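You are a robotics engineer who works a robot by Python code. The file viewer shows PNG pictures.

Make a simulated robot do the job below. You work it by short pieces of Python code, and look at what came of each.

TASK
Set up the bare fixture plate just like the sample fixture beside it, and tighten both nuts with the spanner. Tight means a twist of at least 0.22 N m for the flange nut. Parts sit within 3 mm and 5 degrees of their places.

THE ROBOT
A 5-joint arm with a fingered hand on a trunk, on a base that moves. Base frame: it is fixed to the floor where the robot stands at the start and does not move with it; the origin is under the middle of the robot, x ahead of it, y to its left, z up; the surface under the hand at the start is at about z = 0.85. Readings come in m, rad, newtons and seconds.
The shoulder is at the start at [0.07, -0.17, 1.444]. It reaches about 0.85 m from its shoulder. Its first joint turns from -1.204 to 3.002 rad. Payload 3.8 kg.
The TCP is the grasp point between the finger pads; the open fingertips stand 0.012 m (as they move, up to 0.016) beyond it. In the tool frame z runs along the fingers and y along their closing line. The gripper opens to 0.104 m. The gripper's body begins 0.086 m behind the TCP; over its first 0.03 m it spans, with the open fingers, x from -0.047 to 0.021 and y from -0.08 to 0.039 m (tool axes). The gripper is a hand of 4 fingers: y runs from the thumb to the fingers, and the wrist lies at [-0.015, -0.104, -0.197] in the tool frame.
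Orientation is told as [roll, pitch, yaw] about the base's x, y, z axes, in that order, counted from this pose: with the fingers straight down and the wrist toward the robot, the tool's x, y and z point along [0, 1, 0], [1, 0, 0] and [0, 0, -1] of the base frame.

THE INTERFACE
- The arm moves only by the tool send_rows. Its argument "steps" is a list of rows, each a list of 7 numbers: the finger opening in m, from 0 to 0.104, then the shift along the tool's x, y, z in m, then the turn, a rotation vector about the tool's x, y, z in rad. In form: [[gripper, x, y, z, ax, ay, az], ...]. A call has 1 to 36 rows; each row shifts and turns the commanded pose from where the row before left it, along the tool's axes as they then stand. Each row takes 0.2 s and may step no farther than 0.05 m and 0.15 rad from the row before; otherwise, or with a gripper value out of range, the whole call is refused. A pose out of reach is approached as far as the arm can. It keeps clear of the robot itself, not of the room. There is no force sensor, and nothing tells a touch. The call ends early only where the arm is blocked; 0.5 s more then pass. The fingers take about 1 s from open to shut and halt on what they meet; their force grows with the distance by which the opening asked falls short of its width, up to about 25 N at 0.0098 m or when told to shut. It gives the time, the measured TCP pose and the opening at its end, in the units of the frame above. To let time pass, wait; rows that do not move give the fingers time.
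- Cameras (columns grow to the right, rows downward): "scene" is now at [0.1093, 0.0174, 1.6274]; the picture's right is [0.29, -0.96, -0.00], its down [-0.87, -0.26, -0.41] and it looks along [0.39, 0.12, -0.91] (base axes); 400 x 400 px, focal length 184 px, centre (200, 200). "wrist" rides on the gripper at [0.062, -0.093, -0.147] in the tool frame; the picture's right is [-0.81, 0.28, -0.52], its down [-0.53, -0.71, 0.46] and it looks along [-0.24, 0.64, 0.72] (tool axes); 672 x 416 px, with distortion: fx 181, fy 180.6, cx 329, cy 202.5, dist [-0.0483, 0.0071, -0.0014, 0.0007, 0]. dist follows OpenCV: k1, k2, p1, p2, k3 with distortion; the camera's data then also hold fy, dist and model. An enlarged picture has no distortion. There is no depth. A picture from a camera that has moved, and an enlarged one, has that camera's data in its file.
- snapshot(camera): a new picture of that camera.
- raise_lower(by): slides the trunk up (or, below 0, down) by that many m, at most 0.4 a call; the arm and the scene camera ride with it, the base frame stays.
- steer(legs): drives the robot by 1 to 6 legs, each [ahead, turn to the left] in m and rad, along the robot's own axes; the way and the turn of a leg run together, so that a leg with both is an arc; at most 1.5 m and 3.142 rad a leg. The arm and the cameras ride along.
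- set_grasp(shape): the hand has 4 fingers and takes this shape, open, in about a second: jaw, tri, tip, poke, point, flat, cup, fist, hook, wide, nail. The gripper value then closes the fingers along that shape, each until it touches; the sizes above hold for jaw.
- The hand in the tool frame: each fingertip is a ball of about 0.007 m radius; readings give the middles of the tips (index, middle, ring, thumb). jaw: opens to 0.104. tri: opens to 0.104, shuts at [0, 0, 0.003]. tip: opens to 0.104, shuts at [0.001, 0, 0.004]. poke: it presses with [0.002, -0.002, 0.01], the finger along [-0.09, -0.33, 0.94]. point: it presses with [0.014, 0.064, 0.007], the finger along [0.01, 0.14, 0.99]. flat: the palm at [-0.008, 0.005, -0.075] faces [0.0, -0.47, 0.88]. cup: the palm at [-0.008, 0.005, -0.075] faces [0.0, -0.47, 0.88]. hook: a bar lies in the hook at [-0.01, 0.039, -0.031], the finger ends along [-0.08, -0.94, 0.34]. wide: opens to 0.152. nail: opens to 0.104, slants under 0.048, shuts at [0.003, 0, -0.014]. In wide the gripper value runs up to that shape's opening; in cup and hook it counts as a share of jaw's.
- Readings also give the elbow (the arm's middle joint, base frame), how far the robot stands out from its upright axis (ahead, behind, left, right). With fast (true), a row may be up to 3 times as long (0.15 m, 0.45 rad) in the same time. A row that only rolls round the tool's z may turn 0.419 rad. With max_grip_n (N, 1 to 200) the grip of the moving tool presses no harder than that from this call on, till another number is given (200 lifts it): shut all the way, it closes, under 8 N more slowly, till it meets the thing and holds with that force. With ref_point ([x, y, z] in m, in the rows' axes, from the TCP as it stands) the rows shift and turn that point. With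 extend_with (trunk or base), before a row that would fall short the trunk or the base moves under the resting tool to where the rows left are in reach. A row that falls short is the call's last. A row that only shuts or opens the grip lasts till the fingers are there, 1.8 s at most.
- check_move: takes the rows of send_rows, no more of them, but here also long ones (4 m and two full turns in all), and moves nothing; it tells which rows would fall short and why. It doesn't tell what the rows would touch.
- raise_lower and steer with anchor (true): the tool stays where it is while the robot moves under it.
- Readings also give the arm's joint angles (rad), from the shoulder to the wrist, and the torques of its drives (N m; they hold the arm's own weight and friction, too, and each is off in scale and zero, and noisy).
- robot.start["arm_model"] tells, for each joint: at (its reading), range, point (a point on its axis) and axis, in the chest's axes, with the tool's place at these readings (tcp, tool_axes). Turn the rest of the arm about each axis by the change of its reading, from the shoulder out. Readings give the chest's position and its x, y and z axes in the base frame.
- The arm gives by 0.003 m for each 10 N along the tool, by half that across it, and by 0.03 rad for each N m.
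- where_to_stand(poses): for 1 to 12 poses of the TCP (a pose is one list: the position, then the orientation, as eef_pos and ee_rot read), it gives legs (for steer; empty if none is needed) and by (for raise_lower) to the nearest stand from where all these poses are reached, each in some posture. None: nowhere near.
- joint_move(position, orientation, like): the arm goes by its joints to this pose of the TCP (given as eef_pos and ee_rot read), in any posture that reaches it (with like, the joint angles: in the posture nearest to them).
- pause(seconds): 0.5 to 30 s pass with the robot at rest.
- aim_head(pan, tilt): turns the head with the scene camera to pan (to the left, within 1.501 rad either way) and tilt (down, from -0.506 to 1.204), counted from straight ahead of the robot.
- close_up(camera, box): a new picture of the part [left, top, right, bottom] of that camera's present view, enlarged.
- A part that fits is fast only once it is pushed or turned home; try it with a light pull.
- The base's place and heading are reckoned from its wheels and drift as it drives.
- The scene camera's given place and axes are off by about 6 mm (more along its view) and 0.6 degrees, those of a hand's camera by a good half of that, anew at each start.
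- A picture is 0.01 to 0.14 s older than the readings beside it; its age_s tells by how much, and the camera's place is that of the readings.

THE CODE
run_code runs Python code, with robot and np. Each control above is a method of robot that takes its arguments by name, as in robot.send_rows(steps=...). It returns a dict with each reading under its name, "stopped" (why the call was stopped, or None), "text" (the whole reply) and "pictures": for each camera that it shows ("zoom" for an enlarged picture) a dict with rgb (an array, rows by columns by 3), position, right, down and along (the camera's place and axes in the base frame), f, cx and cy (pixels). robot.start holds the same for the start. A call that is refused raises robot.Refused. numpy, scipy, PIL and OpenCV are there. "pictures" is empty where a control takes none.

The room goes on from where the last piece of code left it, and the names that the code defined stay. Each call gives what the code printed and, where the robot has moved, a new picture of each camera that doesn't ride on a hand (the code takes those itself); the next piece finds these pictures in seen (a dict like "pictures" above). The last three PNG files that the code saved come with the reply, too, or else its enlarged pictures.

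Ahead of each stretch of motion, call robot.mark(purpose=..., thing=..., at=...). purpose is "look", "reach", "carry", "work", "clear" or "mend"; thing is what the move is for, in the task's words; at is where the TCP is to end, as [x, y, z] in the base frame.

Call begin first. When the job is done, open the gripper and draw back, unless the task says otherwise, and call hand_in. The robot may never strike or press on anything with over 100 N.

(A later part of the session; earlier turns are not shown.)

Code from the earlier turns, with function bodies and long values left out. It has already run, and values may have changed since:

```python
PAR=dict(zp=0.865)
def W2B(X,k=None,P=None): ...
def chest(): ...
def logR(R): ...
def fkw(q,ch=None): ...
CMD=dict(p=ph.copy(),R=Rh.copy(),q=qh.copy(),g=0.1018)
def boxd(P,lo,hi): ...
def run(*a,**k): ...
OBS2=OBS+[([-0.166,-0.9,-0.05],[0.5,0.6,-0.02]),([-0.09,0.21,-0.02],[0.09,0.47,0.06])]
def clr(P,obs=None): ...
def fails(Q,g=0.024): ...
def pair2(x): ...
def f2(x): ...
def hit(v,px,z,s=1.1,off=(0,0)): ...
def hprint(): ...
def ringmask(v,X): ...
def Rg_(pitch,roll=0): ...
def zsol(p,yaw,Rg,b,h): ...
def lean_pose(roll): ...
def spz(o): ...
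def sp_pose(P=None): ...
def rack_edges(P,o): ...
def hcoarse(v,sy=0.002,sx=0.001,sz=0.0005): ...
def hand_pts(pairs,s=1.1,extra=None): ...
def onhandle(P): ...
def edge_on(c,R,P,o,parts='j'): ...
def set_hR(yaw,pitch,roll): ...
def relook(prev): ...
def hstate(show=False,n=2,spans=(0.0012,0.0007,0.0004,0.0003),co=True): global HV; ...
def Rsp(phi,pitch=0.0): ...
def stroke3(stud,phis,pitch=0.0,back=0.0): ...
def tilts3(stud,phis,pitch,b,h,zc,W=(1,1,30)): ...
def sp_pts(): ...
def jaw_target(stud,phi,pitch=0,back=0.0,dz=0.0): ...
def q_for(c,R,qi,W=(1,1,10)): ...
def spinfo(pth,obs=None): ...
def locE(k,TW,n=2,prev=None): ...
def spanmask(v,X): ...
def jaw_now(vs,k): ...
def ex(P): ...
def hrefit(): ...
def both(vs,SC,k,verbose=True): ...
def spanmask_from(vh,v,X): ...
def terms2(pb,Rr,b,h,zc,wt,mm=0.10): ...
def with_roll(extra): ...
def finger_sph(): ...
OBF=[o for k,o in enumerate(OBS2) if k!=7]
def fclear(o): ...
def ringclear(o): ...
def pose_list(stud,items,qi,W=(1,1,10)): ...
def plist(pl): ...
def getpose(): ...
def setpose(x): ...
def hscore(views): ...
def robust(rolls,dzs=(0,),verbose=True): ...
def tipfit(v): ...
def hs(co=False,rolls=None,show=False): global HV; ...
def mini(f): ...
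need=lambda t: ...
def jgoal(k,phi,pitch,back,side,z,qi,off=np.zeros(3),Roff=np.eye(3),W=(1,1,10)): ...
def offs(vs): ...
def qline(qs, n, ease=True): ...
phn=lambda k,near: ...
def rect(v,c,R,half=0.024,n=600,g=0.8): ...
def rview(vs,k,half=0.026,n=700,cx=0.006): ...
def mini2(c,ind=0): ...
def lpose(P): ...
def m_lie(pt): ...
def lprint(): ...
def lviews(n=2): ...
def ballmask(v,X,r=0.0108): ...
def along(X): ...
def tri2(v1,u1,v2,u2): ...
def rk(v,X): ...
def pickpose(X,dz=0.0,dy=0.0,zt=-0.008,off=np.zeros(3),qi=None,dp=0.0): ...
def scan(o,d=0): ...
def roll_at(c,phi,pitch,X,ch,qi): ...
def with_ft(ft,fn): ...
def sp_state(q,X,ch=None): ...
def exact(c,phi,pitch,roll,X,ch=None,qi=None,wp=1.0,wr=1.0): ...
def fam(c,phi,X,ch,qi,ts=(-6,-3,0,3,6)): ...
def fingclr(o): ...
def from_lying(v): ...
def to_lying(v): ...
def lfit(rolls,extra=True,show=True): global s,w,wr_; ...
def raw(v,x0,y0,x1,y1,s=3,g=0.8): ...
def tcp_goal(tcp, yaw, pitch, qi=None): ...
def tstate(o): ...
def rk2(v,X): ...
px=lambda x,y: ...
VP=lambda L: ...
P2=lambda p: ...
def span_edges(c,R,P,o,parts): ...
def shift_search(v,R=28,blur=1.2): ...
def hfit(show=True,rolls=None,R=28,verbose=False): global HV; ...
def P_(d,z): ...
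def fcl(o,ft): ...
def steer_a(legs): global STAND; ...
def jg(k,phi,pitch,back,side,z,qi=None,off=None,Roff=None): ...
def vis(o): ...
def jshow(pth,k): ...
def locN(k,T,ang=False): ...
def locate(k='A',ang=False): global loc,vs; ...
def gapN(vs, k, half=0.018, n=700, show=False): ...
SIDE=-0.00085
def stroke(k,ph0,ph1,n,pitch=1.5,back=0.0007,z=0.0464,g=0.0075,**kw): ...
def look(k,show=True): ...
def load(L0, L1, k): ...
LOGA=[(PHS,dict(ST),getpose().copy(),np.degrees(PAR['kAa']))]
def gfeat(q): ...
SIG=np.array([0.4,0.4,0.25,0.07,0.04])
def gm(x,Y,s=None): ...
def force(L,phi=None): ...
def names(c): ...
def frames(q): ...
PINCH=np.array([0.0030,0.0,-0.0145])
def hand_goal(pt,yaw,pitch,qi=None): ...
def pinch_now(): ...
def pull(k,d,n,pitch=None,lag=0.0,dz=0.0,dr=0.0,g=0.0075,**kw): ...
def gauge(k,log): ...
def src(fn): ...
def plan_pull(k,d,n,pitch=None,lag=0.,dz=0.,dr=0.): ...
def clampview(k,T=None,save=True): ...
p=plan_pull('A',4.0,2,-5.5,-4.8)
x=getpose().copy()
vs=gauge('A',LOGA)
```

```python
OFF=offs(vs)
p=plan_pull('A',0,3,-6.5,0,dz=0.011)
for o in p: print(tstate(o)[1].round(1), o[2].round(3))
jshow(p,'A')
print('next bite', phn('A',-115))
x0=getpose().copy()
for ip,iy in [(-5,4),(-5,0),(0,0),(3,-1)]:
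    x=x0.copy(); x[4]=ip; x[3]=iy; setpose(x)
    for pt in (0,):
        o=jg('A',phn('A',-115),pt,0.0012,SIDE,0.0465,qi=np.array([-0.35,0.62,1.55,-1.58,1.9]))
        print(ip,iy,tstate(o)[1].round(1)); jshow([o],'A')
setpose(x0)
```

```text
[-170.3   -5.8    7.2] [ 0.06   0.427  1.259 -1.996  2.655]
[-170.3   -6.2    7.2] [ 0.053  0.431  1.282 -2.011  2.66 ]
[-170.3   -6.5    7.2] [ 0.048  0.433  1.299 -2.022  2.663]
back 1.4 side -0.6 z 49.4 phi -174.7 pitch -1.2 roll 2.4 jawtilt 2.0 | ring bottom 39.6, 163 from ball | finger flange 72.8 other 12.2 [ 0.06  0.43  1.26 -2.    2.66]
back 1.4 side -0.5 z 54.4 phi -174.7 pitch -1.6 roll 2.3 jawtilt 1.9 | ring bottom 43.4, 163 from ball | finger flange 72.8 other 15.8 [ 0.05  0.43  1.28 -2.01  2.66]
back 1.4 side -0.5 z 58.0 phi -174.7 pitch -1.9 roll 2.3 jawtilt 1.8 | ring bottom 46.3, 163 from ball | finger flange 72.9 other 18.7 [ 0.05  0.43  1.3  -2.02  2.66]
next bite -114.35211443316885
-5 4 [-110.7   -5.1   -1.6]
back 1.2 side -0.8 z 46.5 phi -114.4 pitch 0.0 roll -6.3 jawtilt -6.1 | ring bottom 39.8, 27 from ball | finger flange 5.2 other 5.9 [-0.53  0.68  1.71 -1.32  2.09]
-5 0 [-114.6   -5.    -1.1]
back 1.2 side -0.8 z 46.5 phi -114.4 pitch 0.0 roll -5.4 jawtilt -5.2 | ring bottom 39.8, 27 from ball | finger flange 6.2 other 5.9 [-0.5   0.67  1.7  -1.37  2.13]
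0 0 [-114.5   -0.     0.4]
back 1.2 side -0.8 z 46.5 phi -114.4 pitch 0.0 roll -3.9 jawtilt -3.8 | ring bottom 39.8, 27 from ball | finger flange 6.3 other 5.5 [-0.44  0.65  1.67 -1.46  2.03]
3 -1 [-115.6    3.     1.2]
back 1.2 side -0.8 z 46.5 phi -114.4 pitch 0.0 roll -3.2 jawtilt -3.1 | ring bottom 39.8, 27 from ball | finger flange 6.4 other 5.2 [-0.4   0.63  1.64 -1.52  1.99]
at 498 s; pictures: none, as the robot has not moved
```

```python
q=CMD['q'];p=[]
for ph,pt,z in [(-174.3,-1.8,0.0485),(-173.5,-2.6,0.0522),(-171.5,-3,0.056),(-168,-2.5,0.0585)]:
    o=jg('A',ph,pt,0.0014,-0.0006,z,qi=q); q=o[2]; p.append(o); print(tstate(o)[1].round(1), o[2].round(3))
f_=fails([o[2] for o in p],0.0075); print(f_)
if not f_[0] and min(o[2][3] for o in p)>-1.995:
    robot.mark(purpose='work',thing='first flange nut: lift the spanner off for a second bite',at=[float(x) for x in p[-1][0]])
    run(p,0.0075)
    vs=look('A')
```

```text
[-169.9   -6.5    6.4] [ 0.045  0.428  1.276 -1.981  2.663]
[-169.2   -7.3    5.5] [ 0.021  0.433  1.319 -1.979  2.669]
[-167.2   -7.8    4.6] [-0.013  0.441  1.375 -1.972  2.656]
[-163.8   -7.4    3.9] [-0.053  0.454  1.433 -1.96   2.614]
([], '')
t 499.0 bench mm [-46.1  66.7  41.7] err mm [-0.1  0.5 -0.7] rot err [ 3. -1. -2.] yaw -74.2 tilt 8.5 open 0.01 chest z 1.4778 tq [3.65, 8.74, 2.93, -0.89, 0.06]
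   jaw [67.13  6.04 -8.57] pinch [ -3.48   0.24 -13.12] yaw 4.69 pitch -3.67 roll 11.30
   score 3.75 opening 0.01 [[2.8, 11.1, -13.9], [3.6, -14.9, -14.7]]
views [(33, 0.35), (33, 0.28), (18, 0.36), (10, 1.49)]
kAa=-704.23(38.53)
jaw from nut: back 2.11 side 0.31 z 59.02 | phi -168.88 nut -40.35 nut-jaw -6.63 pitch -4.0 roll -8.0 | vision-reading [-0.6  0.2 -0.2]
at 499 s; pictures: scene, r.png
```

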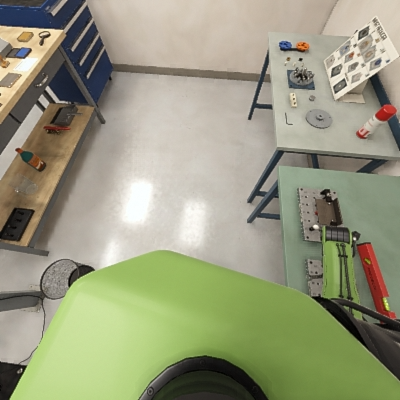

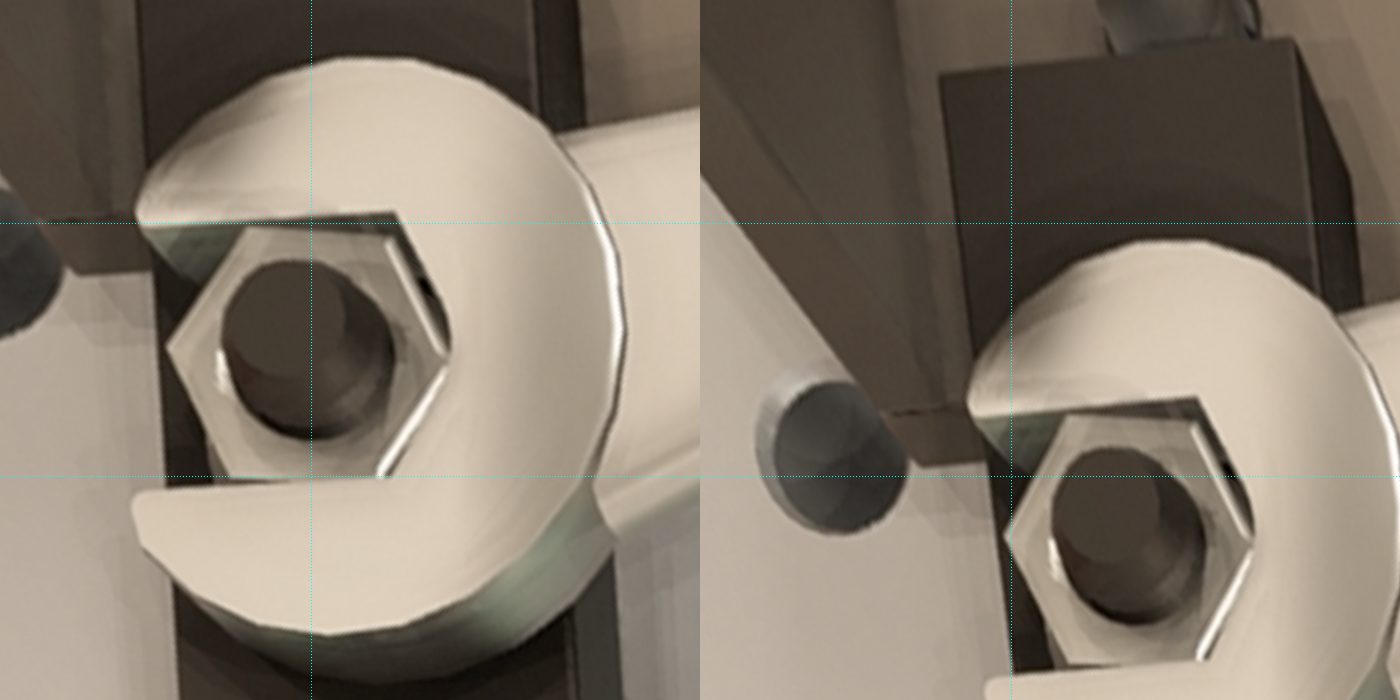

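```python
PAR['kAa']=np.radians(-39.8)
setpose(np.array([-0.002,-0.0005,-0.0143,5.0,-14.5,4.5])); hprint()
vs=gauge('A',LOGA)
```

```text
jaw [66.48  5.49  3.48] pinch [ -2.   -0.5 -14.3] yaw 5.00 pitch -14.35 roll 4.36
   jaw [66.79  4.96  4.47] pinch [ -1.58  -1.1  -13.71] yaw 5.06 pitch -14.67 roll 4.05
   score 2.34 opening 0.01 [[2.8, 11.1, -13.9], [3.6, -14.9, -14.7]]
views [(33, 0.29), (33, 0.53), (18, 0.58), (37, 0.62)]
kAa=-678.32(22.83)
jaw from nut: back 1.04 side -0.13 z 46.21 | phi -169.99 nut -38.86 nut-jaw -4.04 pitch 6.9 roll -1.0 | vision-reading [-0.8  0.2 -0.2]
force -1.70 +- 0.32 N -> -0.113 N m; handle shift -0.48 mm; lever 66.5 [-0.27  1.17 -0.5  -0.34 -0.  ]
at 499 s; pictures: r.png
```

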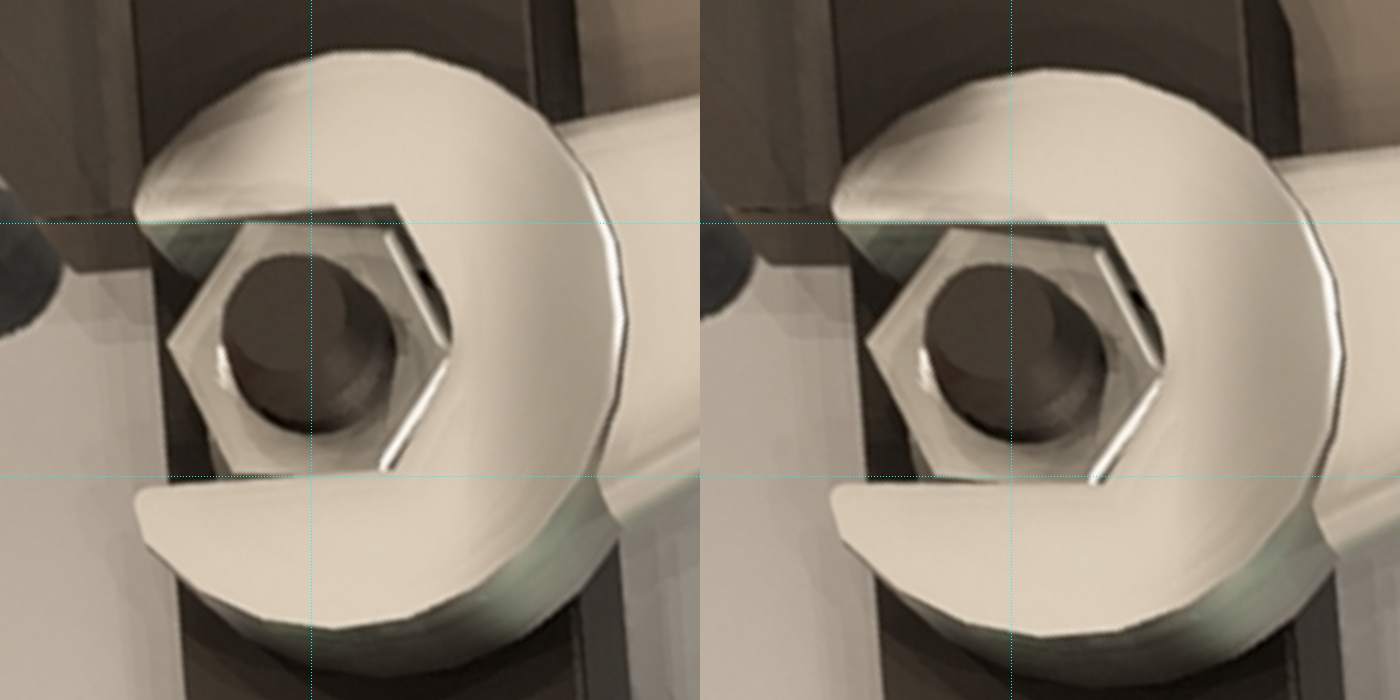

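```python
def pinch_of(o): return W2B(o[0]+o[1]@PINCH)
qU=np.array([0.066,0.425,1.24,-1.984,2.651]); oU=fkw(qU,chest()); pnU=pinch_of(oU); print(pnU, pinch_now(), tstate(oU)[1])
def hpath(keys,n):
    # keys: list of (pinch xyz, yaw, pitch); smooth through them from the current commanded pose
    from scipy.interpolate import PchipInterpolator
    a0=tstate([CMD['p'],CMD['R']])[1]
    K=np.array([np.r_[pinch_now(),a0[0],a0[1]]]+[np.r_[k[0],k[1],k[2]] for k in keys])
    d=np.r_[0,np.cumsum(np.linalg.norm(np.diff(K*[1,1,1,0.0008,0.0008],axis=0),axis=1))]
    f=PchipInterpolator(d/d[-1],K); t=np.linspace(0,1,n+1)[1:]; t=0.5*t+0.5*(3*t*t-2*t**3)
    q=CMD['q'];pth=[]
    for x in f(t):
        o=hand_goal(x[:3],x[3],x[4],q); q=o[2]; pth.append(o)
    return pth
def fshow(pth):
    for o in pth:
        S=finger_sph(o[0],o[1]) if False else None
        print(pinch_of(o).round(4)*1000, tstate(o)[1].round(1), o[2].round(3), np.round(fingclr(o),4))
p=hpath([(pnU+[0,0.0003,0.004],-169,-7.5),(pnU+[0.0007,0.0003,-0.0095],-170.3,-8.5)],4)
fshow(p); jshow(p,'A')
```

```text
[-0.0468  0.0741  0.0458] [-0.0452  0.0675  0.0572] [-170.2304   -5.5021    7.1828]
[-46.2  71.8  54.2] [-166.8   -7.4    4.6] [-0.008  0.442  1.372 -1.972  2.643] [69.748  14.8223 51.8043 14.5756]
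[-46.8  74.4  48.8] [-169.2   -7.5    5.1] [ 0.024  0.431  1.315 -1.968  2.672] [71.5172 11.3916 51.9108 11.2846]
[-46.6  74.4  41.9] [-170.1   -8.     4.6] [ 0.03   0.425  1.286 -1.941  2.69 ] [71.7783  5.4954 50.615   6.2187]
[-46.1  74.4  36.3] [-170.3   -8.5    3.9] [ 0.027  0.422  1.274 -1.913  2.702] [71.337   0.5262 49.5155  3.12  ]
back 1.9 side -0.3 z 43.4 phi -172.7 pitch 6.9 roll -0.1 jawtilt 1.6 | ring bottom 54.9, 159 from ball | finger flange 71.0 other 14.5 [-0.01  0.44  1.37 -1.97  2.64]
back 2.1 side 0.1 z 38.2 phi -175.3 pitch 6.7 roll 0.3 jawtilt 2.0 | ring bottom 49.2, 165 from ball | finger flange 72.8 other 11.3 [ 0.02  0.43  1.31 -1.97  2.67]
back 1.6 side 0.9 z 31.7 phi -176.0 pitch 6.3 roll -0.2 jawtilt 1.4 | ring bottom 41.6, 166 from ball | finger flange 73.0 other 5.4 [ 0.03  0.42  1.29 -1.94  2.69]
back 1.0 side 0.8 z 26.6 phi -176.1 pitch 5.9 roll -1.0 jawtilt 0.6 | ring bottom 35.4, 166 from ball | finger flange 72.6 other 0.6 [ 0.03  0.42  1.27 -1.91  2.7 ]
at 499 s; pictures: none, as the robot has not moved
```

```python
print(OBF); print(OBS2); src(fingclr); src(clr); src(boxd)
print({k:round(PAR[k],4) for k in ['pwu','pwv','pwz','pwa','wL','wF','wB','wI','wT','wH','jW','jT','jR','jC','jD','jL','jr','jt','jh','jh2','jTip','jo','jo2','jCy','kA','kH','kF','kT','kR']})
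```

```text
[([0.016, 0.076, 0], [0.024, 0.084, 0.05]), ([0.016, -0.084, 0], [0.024, -0.076, 0.05]), ([0.038, -0.06, 0], [0.043, 0.06, 0.06]), ([-0.04, -0.06, 0], [0.043, 0.06, 0.031]), ([0.016, 0.036, 0], [0.024, 0.044, 0.038]), ([-0.09, -0.13, -0.02], [0.09, 0.13, 0]), ([0.14, -0.23, -0.02], [0.2, 0.23, 0.03]), ([0.009, -0.112, 0], [0.031, -0.049, 0.04]), ([-0.166, -0.9, -0.05], [0.5, 0.6, -0.02]), ([-0.09, 0.21, -0.02], [0.09, 0.47, 0.06])]
[([0.016, 0.076, 0], [0.024, 0.084, 0.05]), ([0.016, -0.084, 0], [0.024, -0.076, 0.05]), ([0.038, -0.06, 0], [0.043, 0.06, 0.06]), ([-0.04, -0.06, 0], [0.043, 0.06, 0.031]), ([0.016, 0.036, 0], [0.024, 0.044, 0.038]), ([-0.09, -0.13, -0.02], [0.09, 0.13, 0]), ([0.14, -0.23, -0.02], [0.2, 0.23, 0.03]), ([-0.07, -0.09, 0], [-0.05, -0.07, 0.049]), ([0.009, -0.112, 0], [0.031, -0.049, 0.04]), ([-0.166, -0.9, -0.05], [0.5, 0.6, -0.02]), ([-0.09, 0.21, -0.02], [0.09, 0.47, 0.06])]
fingclr : finger_sph call0 unpack_se =>C, r; W2B o 0 binary_su C, o 1 binary_su T (@) (+) call1 =>P; lpose PAR call1 unpack_se =>c, R; P, c (-) R (@) =>L; np minimum|self boxd L build_lis (0.0, -0.0075, -0.0022) list_exte build_lis (0.15, 0.0075, 0.0022) list_exte call3 boxd L build_lis (-0.012, -0.0148, -0.0027) list_exte build_lis (0.017, 0.0148, 0.0027) list_exte call3 call2 r (-) =>dsp; np array|self clr P OBF 2 binary_su build_lis call2 r (-) min|self call0 clr P OBF 3 binary_su build_lis call2 r (-) min|self call0 clr P OBF None 2 binary_sl OBF 4 5 binary_sl (+) call2 r (-) min|self call0 dsp min|self call0 build_lis call1 1000.0 (*) return_va
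clr : np min|self obs copy to_bool pop_jump_:to L1 pop_top OBS2 get_iter o swap build_lis swap get_iter for_iter:to L3 =>o; boxd P build_lis o list_exte call6 call0 list_appe jump_back:to L2 end_for pop_top swap =>o; 0 ('axis',) call2 return_va swap pop_top swap =>o; reraise
boxd : np array|self lo call1 =>lo; np array|self hi call1 =>hi; np maximum|self lo, P (-) P, hi (-) call2 =>d; np linalg norm|self np maximum|self d 0 call2 1 ('axis',) call2 np minimum|self d max|self 1 call1 0 call2 (+) return_va
{'pwu': 0.0195, 'pwv': -0.0002, 'pwz': 0.025, 'pwa': 0.0056, 'wL': 0.0602, 'wF': -0.0559, 'wB': 0.0229, 'wI': 0.0181, 'wT': 0.005, 'wH': 0.0354, 'jW': 0.0068, 'jT': 0.0027, 'jR': 0.0148, 'jC': 0.0016, 'jD': 0.0078, 'jL': 0.1512, 'jr': 0.0102, 'jt': 0.003, 'jh': 0.0072, 'jh2': 0.0061, 'jTip': 0.0095, 'jo': -0.0017, 'jo2': 0.0, 'jCy': -0.0004, 'kA': 0.0065, 'kH': 0.0079, 'kF': 0.0083, 'kT': 0.0015, 'kR': 0.0044}
at 499 s; pictures: none, as the robot has not moved
```

```python
OBF[3]=([-0.037,-0.061,0],[0.043,0.061,0.031])
p=hpath([(pnU+[0,0.0003,0.004],-169,-7.4),(pnU+[0.0003,0.0005,-0.0072],-170.3,-7.0)],4)
fshow(p)
f_=fails([o[2] for o in p],0.0075); print(f_)
if not f_[0]:
    robot.mark(purpose='mend',thing='spanner: level it on the first flange nut',at=[float(x) for x in p[-1][0]])
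    run(p,0.0075)
    setpose(np.array([-0.002,0.0,-0.0143,4.2,-1.5,4.5])); 
    vs=gauge('A',LOGA)
```

```text
[-46.1  71.5  54.6] [-166.5   -7.4    4.5] [-0.011  0.443  1.377 -1.972  2.641] [69.5292 15.6874 51.7085 14.7236]
[-46.8  74.5  49.8] [-169.    -7.4    5.1] [ 0.023  0.432  1.318 -1.972  2.667] [71.4244 12.9495 52.0999 12.0538]
[-46.7  74.6  43.6] [-170.    -7.2    5.4] [ 0.04   0.425  1.275 -1.956  2.677] [71.8525  8.3518 51.0725  7.6139]
[-46.5  74.6  38.6] [-170.3   -7.     5.4] [ 0.049  0.421  1.247 -1.939  2.678] [71.7157  4.3458 50.1739  4.5734]
([], '')
t 500.5 bench mm [-46.5  72.9  23.7] err mm [ 0.9 -0.2 -0.3] rot err [-2. -1.  2.] yaw -80.5 tilt 8.9 open 0.0101 chest z 1.4778 tq [5.07, 7.58, 3.5, -0.63, 0.05]
   jaw [ 69.04   4.94 -14.29] pinch [ -1.71  -0.85 -12.87] yaw 4.67 pitch 1.15 roll 3.21
   score 2.02 opening 0.0101 [[2.8, 11.1, -13.9], [3.4, -14.1, -15.4]]
views [(32, 0.44), (22, 0.9), (14, 0.92), (41, 0.34)]
kAa=-681.28(19.42)
jaw from nut: back 1.56 side -0.20 z 46.65 | phi -175.04 nut -39.03 nut-jaw 0.85 pitch -8.6 roll 1.6 | vision-reading [-1.6 -0.1 -0.1]
force 0.08 +- 0.32 N -> 0.005 N m; handle shift -0.44 mm; lever 66.0 [ 0.16  0.2   0.2  -0.02 -0.01]
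at 501 s; pictures: scene, r.png
```

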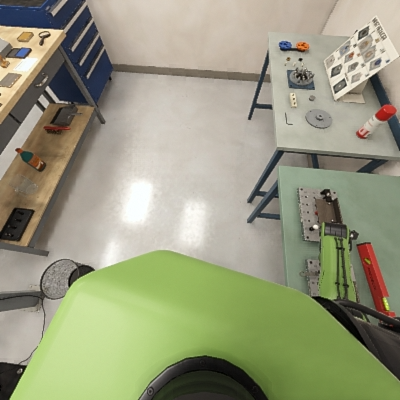

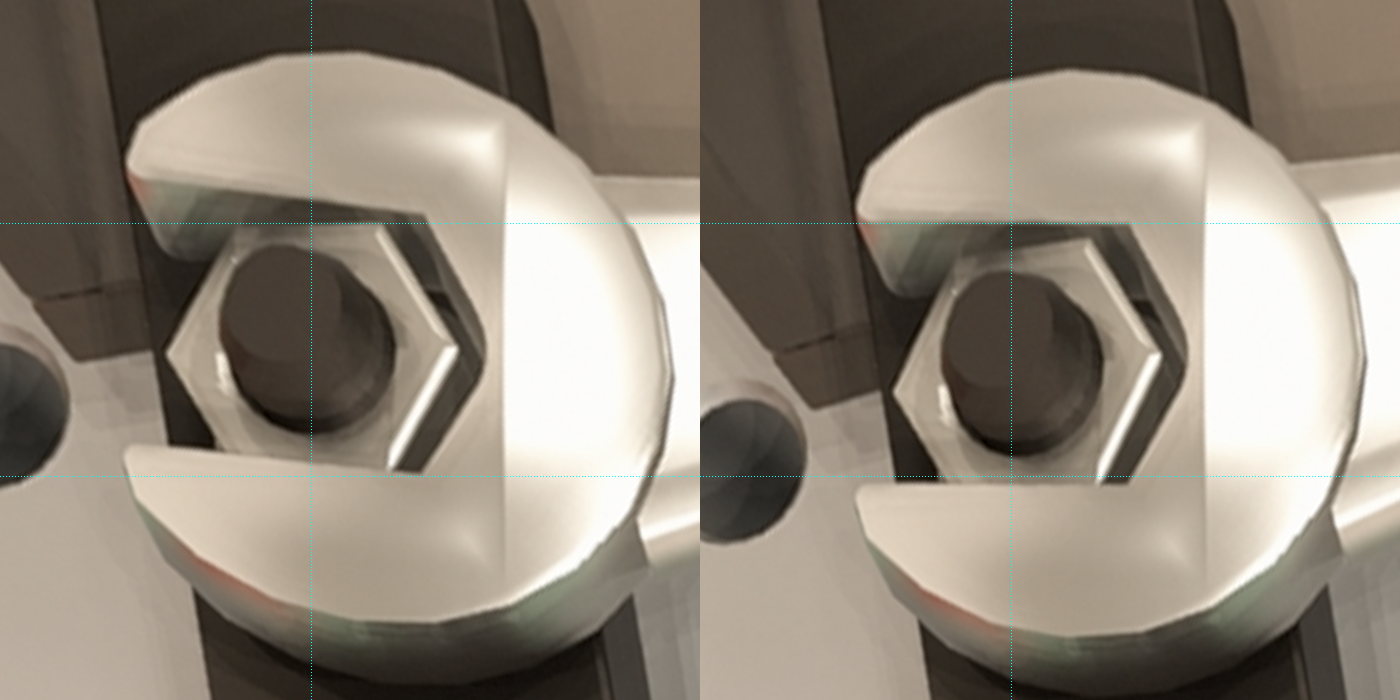

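```python
hfit(show=True,verbose=True)
```

```text
1.34 [ -1.8  -0.8 -13.    4.2   1.6   3.5]
   3.33 [ -1.7  -0.2 -11.7   4.8   0.9  -0.9]
   3.67 [ -1.5  -0.9 -13.1   4.8   1.4   6.7]
   jaw [ 69.02   4.47 -14.91] pinch [ -1.76  -0.78 -12.98] yaw 4.24 pitch 1.56 roll 3.54
   score 1.34 opening 0.0101 [[2.8, 11.1, -13.9], [3.4, -14.1, -15.4]]
at 501 s; pictures: a.png
```

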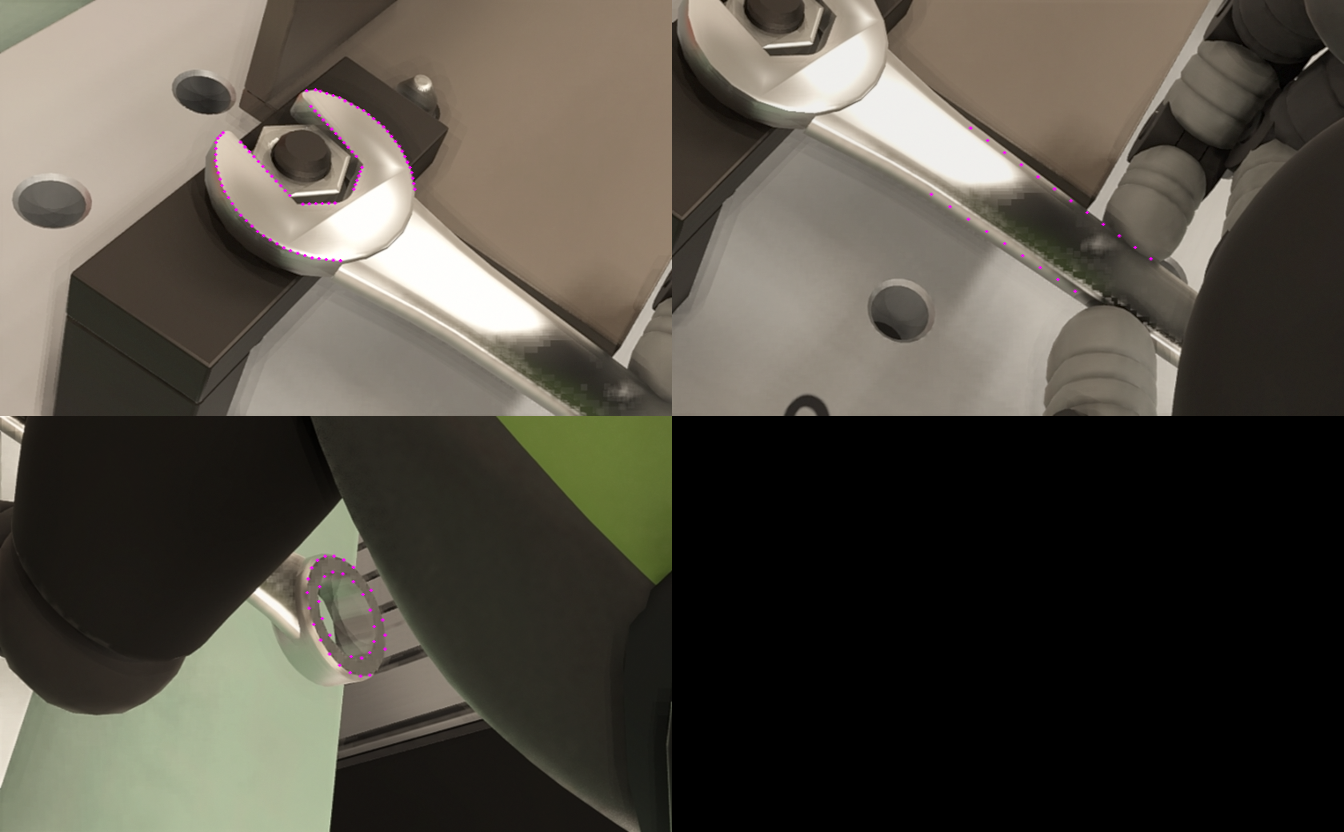

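```python
a=np.radians(-174.4)+PAR['jA']; d=np.array([np.cos(a),np.sin(a),0])
pn=pinch_now()
p=hpath([(pn+0.008*d+[0,0,0.0004],-170.3,-7.2),(pn+0.0165*d+[0,0,0.002],-170.0,-7.3)],4)
fshow(p)
f_=fails([o[2] for o in p],0.0075); print(f_)
if not f_[0] and min(o[2][3] for o in p)>-1.995:
    robot.mark(purpose='work',thing='first flange nut: slide the spanner off for a second bite',at=[float(x) for x in p[-1][0]])
    run(p,0.0075)
    hfit(show=True,verbose=True); vs=locate('A',ang=True); jaw_now(vs,'A')
```

```text
[-49.9  75.2  38.7] [-170.3   -7.1    5. ] [ 0.042  0.417  1.263 -1.942  2.684] [75.154   6.8928 53.5977  7.2275]
[-54.8  76.   39. ] [-170.3   -7.2    4.5] [ 0.033  0.41   1.284 -1.947  2.692] [79.9844 10.4638 58.452  11.3875]
[-59.6  76.8  39.8] [-170.2   -7.3    4. ] [ 0.022  0.405  1.309 -1.952  2.698] [84.699  14.3966 63.2358 15.8358]
[-62.8  77.3  40.6] [-170.    -7.3    3.6] [ 0.014  0.401  1.328 -1.956  2.7  ] [87.8573 17.3299 66.4693 18.9611]
([], '')
t 501.6 bench mm [-63.9  74.8  26.7] err mm [-0.1 -1.4  0.8] rot err [-4. -1.  4.] yaw -80.0 tilt 8.2 open 0.0094 chest z 1.4778 tq [4.76, 6.7, 3.58, -0.66, 0.12]
   3.37 [-1.5  0.9 -7.1  1.6 -0.7  7.6]
   3.59 [-2.   0.4 -8.7  0.9  0.1  4.3]
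   3.75 [ -1.6  -1.3 -10.6   2.1   0.6   1.4]
   jaw [69.52  2.89 -6.26] pinch [-1.45  0.93 -7.08] yaw 1.58 pitch -0.66 roll 7.61
   score 3.37 opening 0.0094 [[3.5, 11.7, -12.4], [2.4, -13.7, -15.3]]
views [(56, 0.81), (15, 1.95), (16, 0.51), (69, 0.53)]
kAa=-670.42(15.99)
jaw from nut: back 17.56 side -3.29 z 40.73 | phi -171.54 nut -38.41 nut-jaw -2.03 pitch -6.8 roll -4.0 | vision-reading [-0.9  0.8 -1.2]
at 502 s; pictures: scene, a.png
```

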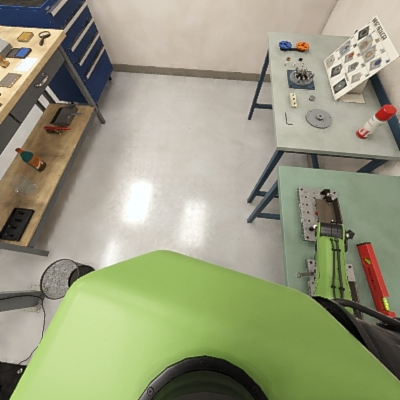

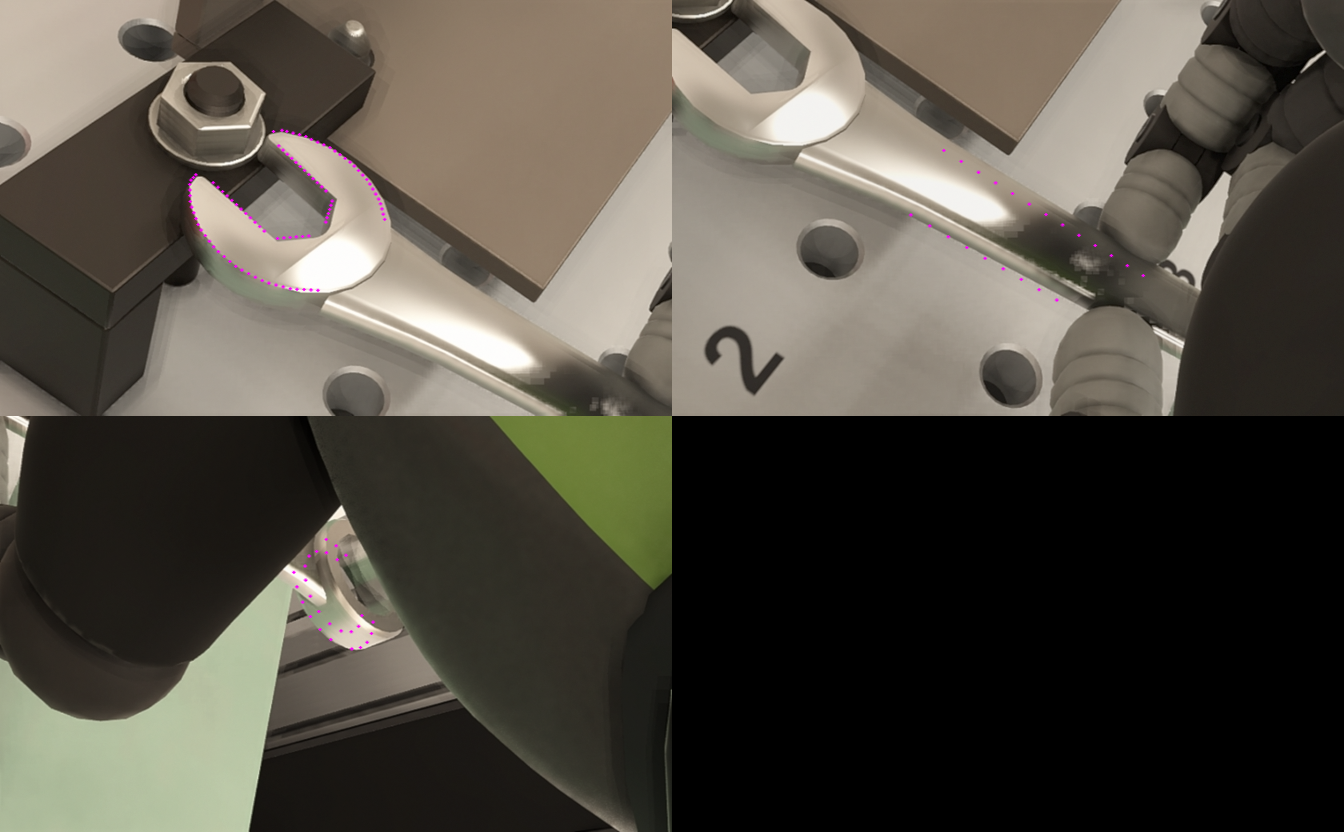

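```python
src(hfit)
best=None
for g_ in [(-0.002,-0.0005,-0.0125,-1,-4,3.5),(-0.002,-0.0005,-0.012,-2.5,-6,3.5)]:
    setpose(np.array(g_)); hfit(show=True,verbose=True,rolls=[-6,-2,2,6,10])
```

```text
hfit : hviews 2 False ('n', 'bottom') call2 =>HV; None HV 0 binary_su =>keep; ringmask HV 2 binary_su =>keep; True HV 2 binary_su =>isring; getpose call0 copy|self call0 =>x0; build_lis =>out; rolls copy to_bool pop_jump_:to L1 pop_top (0, -5, 5) get_iter extended_ for_iter:to L3 =>dr; x0 copy|self call0 =>x; x 5 copy copy binary_su dr (+=) swap swap =>; setpose x call1 pop_top <code object uv at 0x55ecd3736470, file "code375", line 16> make_func =>uv; uv call0 unpack_se =>a; =>b; a shift_search HV 0 binary_su R call2 (+) =>a; b shift_search HV 2 binary_su R call2 (+) =>b; a b uv x build_tup <code object f at 0x7fa47cafb870, file "code375", line 20> make_func set_funct:closure =>f; least_squares f np r_ x None 3 binary_sl 1000.0 (*) x 3 5 binary_sl build_tup binary_su None ('diff_step',) call3 x =>z, f; z call1 pop_top fit HV 0 binary_su HV 2 binary_su build_lis 0.005 0.005 0.003 0.1 0.1 0.1 ('hx', 'hy', 'hz', 'ha', 'hb', 'hc') build_con (0.0006, 0.0004, 0.0003, 0.0002) 2.0 False ('thr', 'verbose') call5 pop_top out append|self hscore HV 0 binary_su 2 build_tup HV 2 binary_su 1 build_tup build_lis call1 getpose call0 copy|self call0 build_tup call1 pop_top extended_ jump_back:to L2 end_for pop_top out sort|self <code object <lambda> at 0x7fa47cb3f910, file "code375", line 25> make_func ('key',) call1 pop_top verbose to_bool pop_jump_:to L6 out get_iter for_iter:to L5 unpack_se =>sc; =>x; print '   %.2f' sc (%) x build_lis (1000.0, 1000.0, 1000.0, 1, 1, 1) list_exte (*) round|self 1 call1 call2 pop_top jump_back:to L4 end_for pop_top setpose out 0 binary_su 1 binary_su call1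 pop_top hprint call0 pop_top print '   score %.2f' out 0 binary_su 0 binary_su (%) 'opening' ST 'opening' binary_su np array|self ST 'fingertips' binary_su call1 0 3 build_lis binary_su 1000.0 (*) round|self 1 call1 tolist|self call0 call4 pop_top show to_bool pop_jump_:to L7 mosaic drawk HV 0 binary_su 1.0 0.8 call3 drawk HV 1 binary_su 1.0 0.8 call3 drawk HV 2 binary_su 1.0 1.1 call3 build_lis 'a.png' 2 call3 pop_top return_co:None return_co:None
   1.37 [ -2.3   0.2 -13.   -0.5  -1.5   9.8]
   2.76 [ -2.4  -0.5 -13.8  -1.1  -0.9   8.4]
   3.20 [ -2.6  -0.5 -13.9  -1.8  -1.    2.6]
   3.27 [ -2.1   0.2 -10.7   1.1  -1.6  10.3]
   3.63 [ -2.7  -0.9 -10.4  -0.1  -0.6  -1.6]
   jaw [ 68.69  -0.45 -11.14] pinch [ -2.29   0.16 -13.04] yaw -0.49 pitch -1.53 roll 9.83
   score 1.37 opening 0.0094 [[3.5, 11.7, -12.4], [2.4, -13.7, -15.3]]
   1.90 [ -2.2   0.1 -12.   -0.1  -1.2   9.4]
   3.18 [ -2.7  -1.4 -15.1  -2.3  -0.5   2.1]
   3.19 [ -2.6  -0.8 -14.2  -1.9  -0.7   4.1]
   3.38 [ -2.7  -1.5 -13.   -1.4  -0.    0.8]
   3.44 [ -2.6   0.6 -12.   -0.5  -2.3   7. ]
   jaw [ 68.75   0.01 -10.46] pinch [ -2.23   0.09 -11.98] yaw -0.07 pitch -1.22 roll 9.39
   score 1.90 opening 0.0094 [[3.5, 11.7, -12.4], [2.4, -13.7, -15.3]]
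at 502 s; pictures: a.png
```

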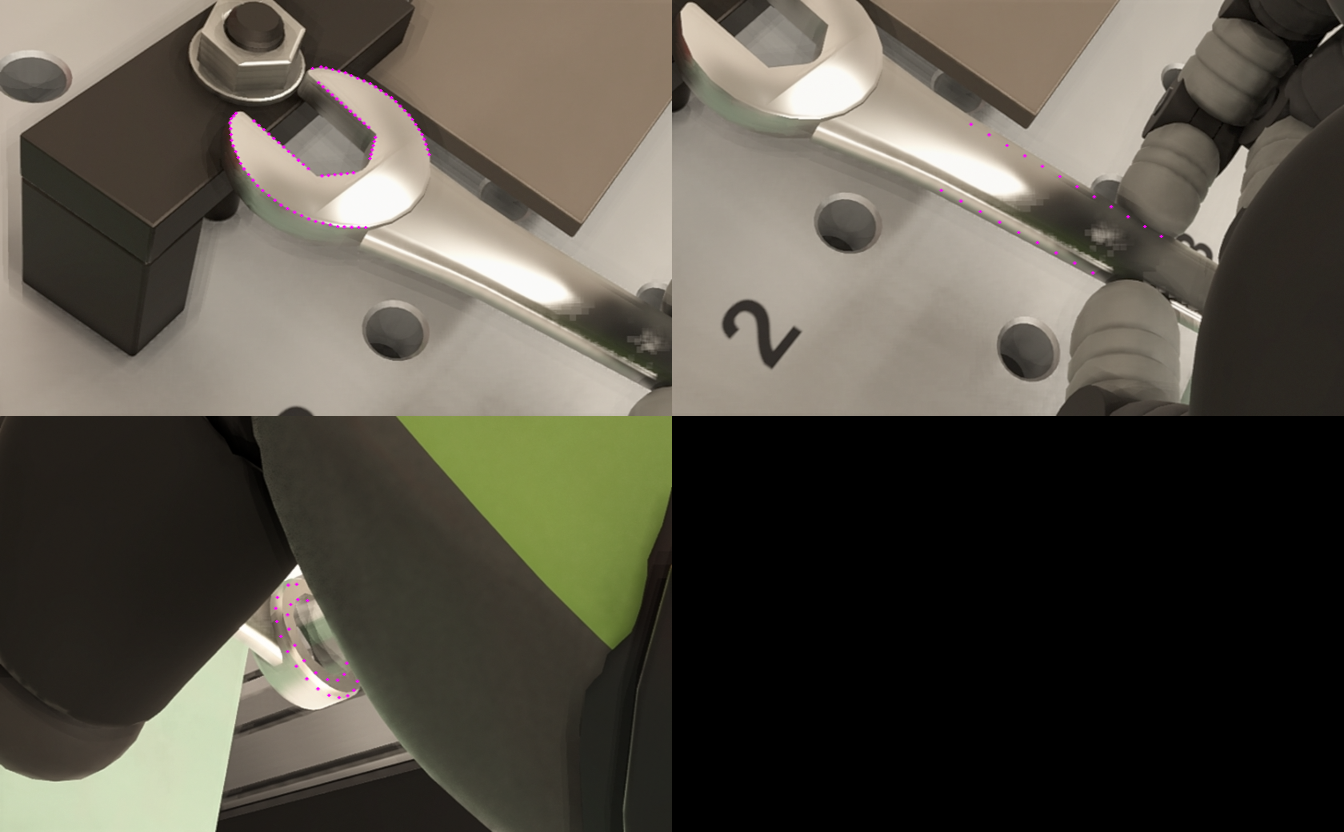

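```python
setpose(np.array([-0.0023,0.0002,-0.013,-0.5,-1.5,9.8])); hfit(show=False,verbose=True,rolls=[0,-2,2])
print('flange u', PAR['pwu']+PAR['wI'], PAR['pwu']+PAR['wB'], 'top', PAR['pwz']+PAR['wH'], 'base', PAR['pwz']+PAR['wT'])
qs=np.array([-0.45,0.68,1.6,-1.4,1.95])
for v in (0.04,0.02,0.0):
  for yaw in (-95,-105,-112,-118):
    print(v,yaw,[ (pt,tstate(hand_goal(np.array([0.04,v,0.0626]),yaw,pt,qs))[1][2].round(1)) for pt in (0,4,8)], hand_goal(np.array([0.04,v,0.0626]),yaw,4,qs)[2].round(2))
print('bite',[ (pt,tstate(hand_goal(np.array([-0.007,0.02,0.046]),-114.5,pt,qs))[1][2].round(1)) for pt in (0,4,8)])
```

```text
1.36 [ -2.3   0.2 -13.   -0.5  -1.6   9.7]
   2.32 [ -2.2  -0.3 -11.5   0.4  -1.1   9.2]
   3.07 [-2.1  0.  -9.3  0.8 -0.2  8.5]
   jaw [ 68.69  -0.33 -10.97] pinch [ -2.28   0.24 -12.99] yaw -0.46 pitch -1.63 roll 9.72
   score 1.36 opening 0.0094 [[3.5, 11.7, -12.4], [2.4, -13.7, -15.3]]
flange u 0.03761298176424627 0.04237037947245423 top 0.06039238987354134 base 0.030000000000000002
0.04 -95 [(0, np.float64(2.7)), (4, np.float64(2.9)), (8, np.float64(2.8))] [-0.44  0.75  1.61 -1.28  1.75]
0.04 -105 [(0, np.float64(3.3)), (4, np.float64(3.6)), (8, np.float64(3.6))] [-0.36  0.71  1.58 -1.41  1.82]
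0.04 -112 [(0, np.float64(3.9)), (4, np.float64(4.3)), (8, np.float64(4.3))] [-0.31  0.69  1.54 -1.49  1.88]
0.04 -118 [(0, np.float64(4.5)), (4, np.float64(4.9)), (8, np.float64(5.1))] [-0.26  0.67  1.51 -1.56  1.93]
0.02 -95 [(0, np.float64(3.0)), (4, np.float64(3.4)), (8, np.float64(3.5))] [-0.51  0.78  1.64 -1.25  1.8 ]
0.02 -105 [(0, np.float64(4.0)), (4, np.float64(4.5)), (8, np.float64(4.6))] [-0.43  0.74  1.61 -1.39  1.87]
0.02 -112 [(0, np.float64(4.8)), (4, np.float64(5.3)), (8, np.float64(5.5))] [-0.38  0.71  1.57 -1.48  1.92]
0.02 -118 [(0, np.float64(5.6)), (4, np.float64(6.1)), (8, np.float64(6.4))] [-0.33  0.69  1.54 -1.55  1.97]
0.0 -95 [(0, np.float64(3.1)), (4, np.float64(3.8)), (8, np.float64(4.1))] [-0.57  0.8   1.66 -1.23  1.86]
0.0 -105 [(0, np.float64(4.5)), (4, np.float64(5.2)), (8, np.float64(5.5))] [-0.5   0.76  1.63 -1.37  1.92]
0.0 -112 [(0, np.float64(5.6)), (4, np.float64(6.3)), (8, np.float64(6.6))] [-0.44  0.73  1.6  -1.46  1.97]
0.0 -118 [(0, np.float64(6.6)), (4, np.float64(7.3)), (8, np.float64(7.6))] [-0.39  0.71  1.57 -1.54  2.01]
bite [(0, np.float64(0.4)), (4, np.float64(1.1)), (8, np.float64(1.6))]
at 502 s; pictures: 4272_zoom.png, 4273_zoom.png, 4274_zoom.png
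```

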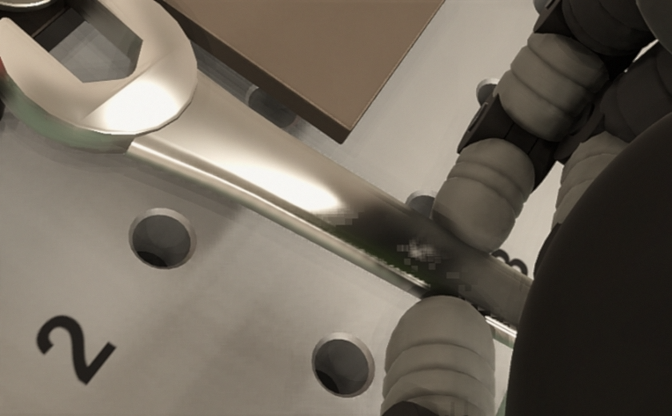

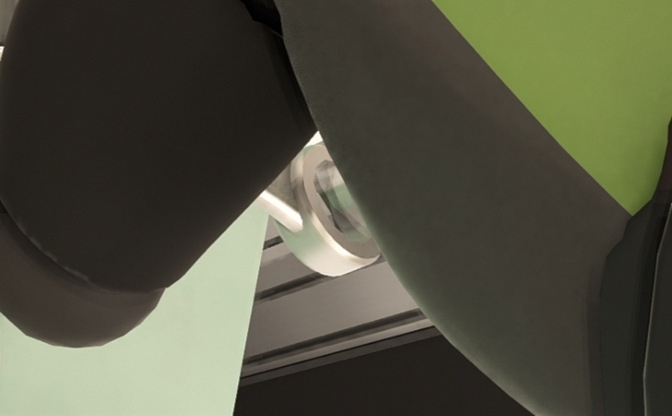

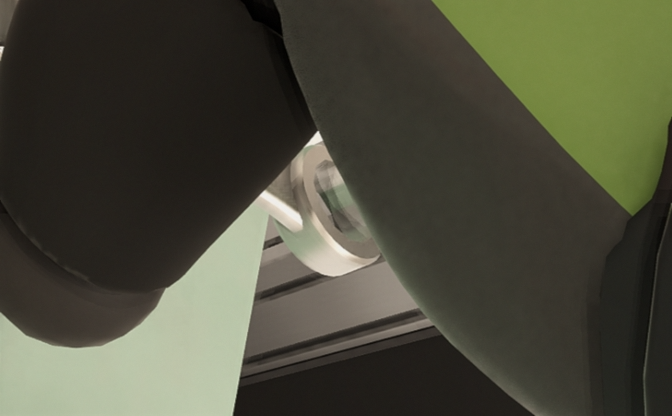

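```python
OFF=offs(vs)
keys=[(np.array([-0.0625,0.070,0.052]),-164,-7.3),(np.array([-0.052,0.048,0.068]),-148,-5),(np.array([-0.015,0.022,0.079]),-122,0),(np.array([0.025,0.012,0.079]),-100,2.2),(np.array([0.040,0.010,0.0725]),-91.5,2.5)]
p=hpath(keys,14)
fshow(p); spinfo(p)
f_=fails([o[2] for o in p],0.0075); print(f_)
print([round(float(np.linalg.norm(logR(a[1].T@b[1]))),3) for a,b in zip(p[:-1],p[1:])])
```

```text
[-62.8  74.1  46.5] [-167.2   -7.3    2.8] [-0.027  0.413  1.399 -1.958  2.671] [85.4496 18.0848 64.4453 18.8936]
[-62.4  69.1  52.9] [-163.3   -7.3    1.8] [-0.079  0.43   1.482 -1.949  2.628] [82.936  21.0652 63.2601 20.7501]
[-60.1  61.8  59.3] [-158.1   -6.8    1.3] [-0.136  0.453  1.56  -1.933  2.565] [78.0744 24.1899 60.4495 19.5907]
[-55.3  52.9  65.2] [-151.9   -5.7    1.4] [-0.192  0.484  1.624 -1.909  2.482] [70.8822 26.3047 56.4178 19.8573]
[-49.2  44.6  69.8] [-145.1   -4.5    1.6] [-0.247  0.517  1.677 -1.872  2.395] [62.6331 28.192  52.3853 22.6676]
[-40.3  36.5  73.9] [-138.1   -3.1    2.1] [-0.298  0.556  1.715 -1.826  2.304] [52.3389 31.6436 48.4595 23.2015]
[-29.3  29.   77.3] [-130.8   -1.5    2.9] [-0.348  0.598  1.74  -1.768  2.212] [40.825  35.0862 45.8287 25.6447]
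[-17.5  23.   78.9] [-123.6   -0.2    3.5] [-0.396  0.641  1.755 -1.695  2.131] [29.7359 36.822  42.5637 28.4874]
[-5.9 18.9 79. ] [-116.7    0.7    3.7] [-0.443  0.682  1.759 -1.608  2.062] [20.1375 36.9189 38.6322 28.6611]
[ 6.  15.7 79. ] [-110.2    1.4    4.1] [-0.486  0.724  1.757 -1.518  2.003] [14.4505 36.9604 37.4628 31.2659]
[17.2 13.4 79. ] [-104.3    1.9    4.3] [-0.527  0.764  1.75  -1.428  1.957] [12.3574 36.9939 37.813  32.1567]
[26.7 11.7 78.9] [-99.1   2.2   4.4] [-0.564  0.8    1.74  -1.342  1.923] [ 8.3358 36.8807 38.1535 32.5847]
[34.3 10.6 75.9] [-94.8   2.4   4.1] [-0.589  0.825  1.719 -1.259  1.891] [ 4.8468 33.8468 36.6449 32.1199]
[40.  10.  72.5] [-91.5   2.5   3.8] [-0.604  0.84   1.697 -1.19   1.864] [ 4.6044 30.8717 34.834  32.0876]
tcp [-64.  73.  32.] jaw [ 1.1 88.7 51.4] phi -166.9 pitch -5.7 roll -6.8 clr -1 21 [-0.03  0.41  1.4  -1.96  2.67]
tcp [-63.  68.  38.] jaw [ 0.4 88.2 57.8] phi -162.9 pitch -5.6 roll -7.8 clr 5 22 [-0.08  0.43  1.48 -1.95  2.63]
tcp [-61.  61.  45.] jaw [ 0.7 86.5 63.5] phi -157.7 pitch -5.1 roll -8.3 clr 10 24 [-0.14  0.45  1.56 -1.93  2.56]
tcp [-57.  52.  51.] jaw [ 2.5 84.1 68.2] phi -151.4 pitch -4.0 roll -8.3 clr 15 26 [-0.19  0.48  1.62 -1.91  2.48]
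tcp [-51.  43.  55.] jaw [ 4.6 82.4 71.4] phi -144.7 pitch -2.9 roll -8.1 clr 18 29 [-0.25  0.52  1.68 -1.87  2.4 ]
tcp [-42.  35.  59.] jaw [ 8.5 80.6 73.9] phi -137.7 pitch -1.4 roll -7.5 clr 20 33 [-0.3   0.56  1.71 -1.83  2.3 ]
tcp [-30.  27.  63.] jaw [13.6 78.9 75.5] phi -130.4 pitch 0.1 roll -6.8 clr 20 35 [-0.35  0.6   1.74 -1.77  2.21]
tcp [-18.  20.  64.] jaw [18.7 77.8 75.6] phi -123.2 pitch 1.4 roll -6.2 clr 16 32 [-0.4   0.64  1.75 -1.7   2.13]
tcp [-6. 16. 65.] jaw [23.4 77.6 74.7] phi -116.3 pitch 2.3 roll -6.0 clr 15 22 [-0.44  0.68  1.76 -1.61  2.06]
tcp [ 6. 12. 65.] jaw [28.6 77.3 73.8] phi -109.8 pitch 3.1 roll -5.7 clr 15 19 [-0.49  0.72  1.76 -1.52  2.  ]
tcp [17. 10. 65.] jaw [33.3 76.9 73.2] phi -103.9 pitch 3.6 roll -5.4 clr 16 15 [-0.53  0.76  1.75 -1.43  1.96]
tcp [27.  8. 65.] jaw [36.9 76.4 72.8] phi -98.7 pitch 3.9 roll -5.3 clr 15 9 [-0.56  0.8   1.74 -1.34  1.92]
tcp [35.  7. 62.] jaw [39.6 75.9 69.6] phi -94.4 pitch 4.1 roll -5.6 clr 10 6 [-0.59  0.82  1.72 -1.26  1.89]
tcp [41.  6. 58.] jaw [41.6 75.5 66.1] phi -91.1 pitch 4.2 roll -5.9 clr 6 5 [-0.6   0.84  1.7  -1.19  1.86]
([], '')
[0.073, 0.093, 0.111, 0.119, 0.126, 0.13, 0.128, 0.122, 0.114, 0.104, 0.091, 0.075, 0.057]
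at 502 s; pictures: scene
```

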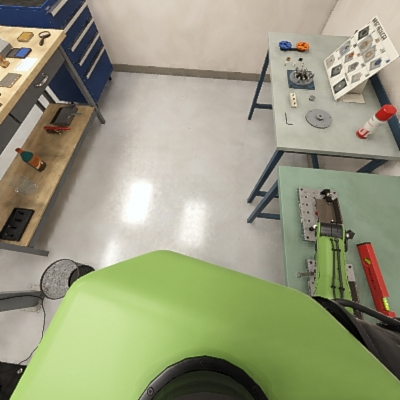

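```python
keys[0]=(np.array([-0.0645,0.069,0.053]),-164.5,-7.3); keys[1]=(np.array([-0.054,0.047,0.069]),-148,-5)
p=hpath(keys,14)
spinfo(p[:3])
f_=fails([o[2] for o in p],0.0075); print(f_)
if not f_[0]:
    robot.mark(purpose='mend',thing='spanner: seat it deeper in the pinch on the workpiece edge',at=[float(x) for x in p[-1][0]])
    run(p,0.0075)
    hfit(show=True,verbose=True,rolls=[0,-5,5,10])
```

```text
tcp [-65.  73.  32.] jaw [-0.  87.9 51.5] phi -167.4 pitch -5.7 roll -6.6 clr 1 22 [-0.02  0.41  1.4  -1.96  2.68]
tcp [-65.  68.  39.] jaw [-1.4 86.7 58.1] phi -163.9 pitch -5.6 roll -7.5 clr 5 24 [-0.07  0.43  1.48 -1.96  2.64]
tcp [-64.  61.  45.] jaw [-1.4 85.  64.1] phi -158.7 pitch -5.2 roll -8.1 clr 11 26 [-0.13  0.45  1.56 -1.95  2.58]
([], '')
t 505.0 bench mm [40.8  6.6 57.4] err mm [-0.1  0.2 -0.8] rot err [-1.  0. -1.] yaw -1.5 tilt 4.6 open 0.0094 chest z 1.4778 tq [-0.74, 10.28, 2.53, -0.33, 0.12]
   1.23 [ -2.    0.2 -12.5   1.4  -1.1   9.7]
   3.08 [ -2.2  -0.3 -12.5   0.7  -0.5   4.6]
   3.14 [ -1.5   1.5 -11.1   2.6  -2.5  11.6]
   3.51 [-2.2  0.6 -9.4  2.1 -2.7 16.9]
   jaw [ 69.01   1.99 -11.08] pinch [ -1.95   0.25 -12.49] yaw 1.40 pitch -1.14 roll 9.72
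   score 1.23 opening 0.0094 [[3.5, 11.7, -12.4], [2.4, -13.7, -15.3]]
at 505 s; pictures: scene, a.png
```

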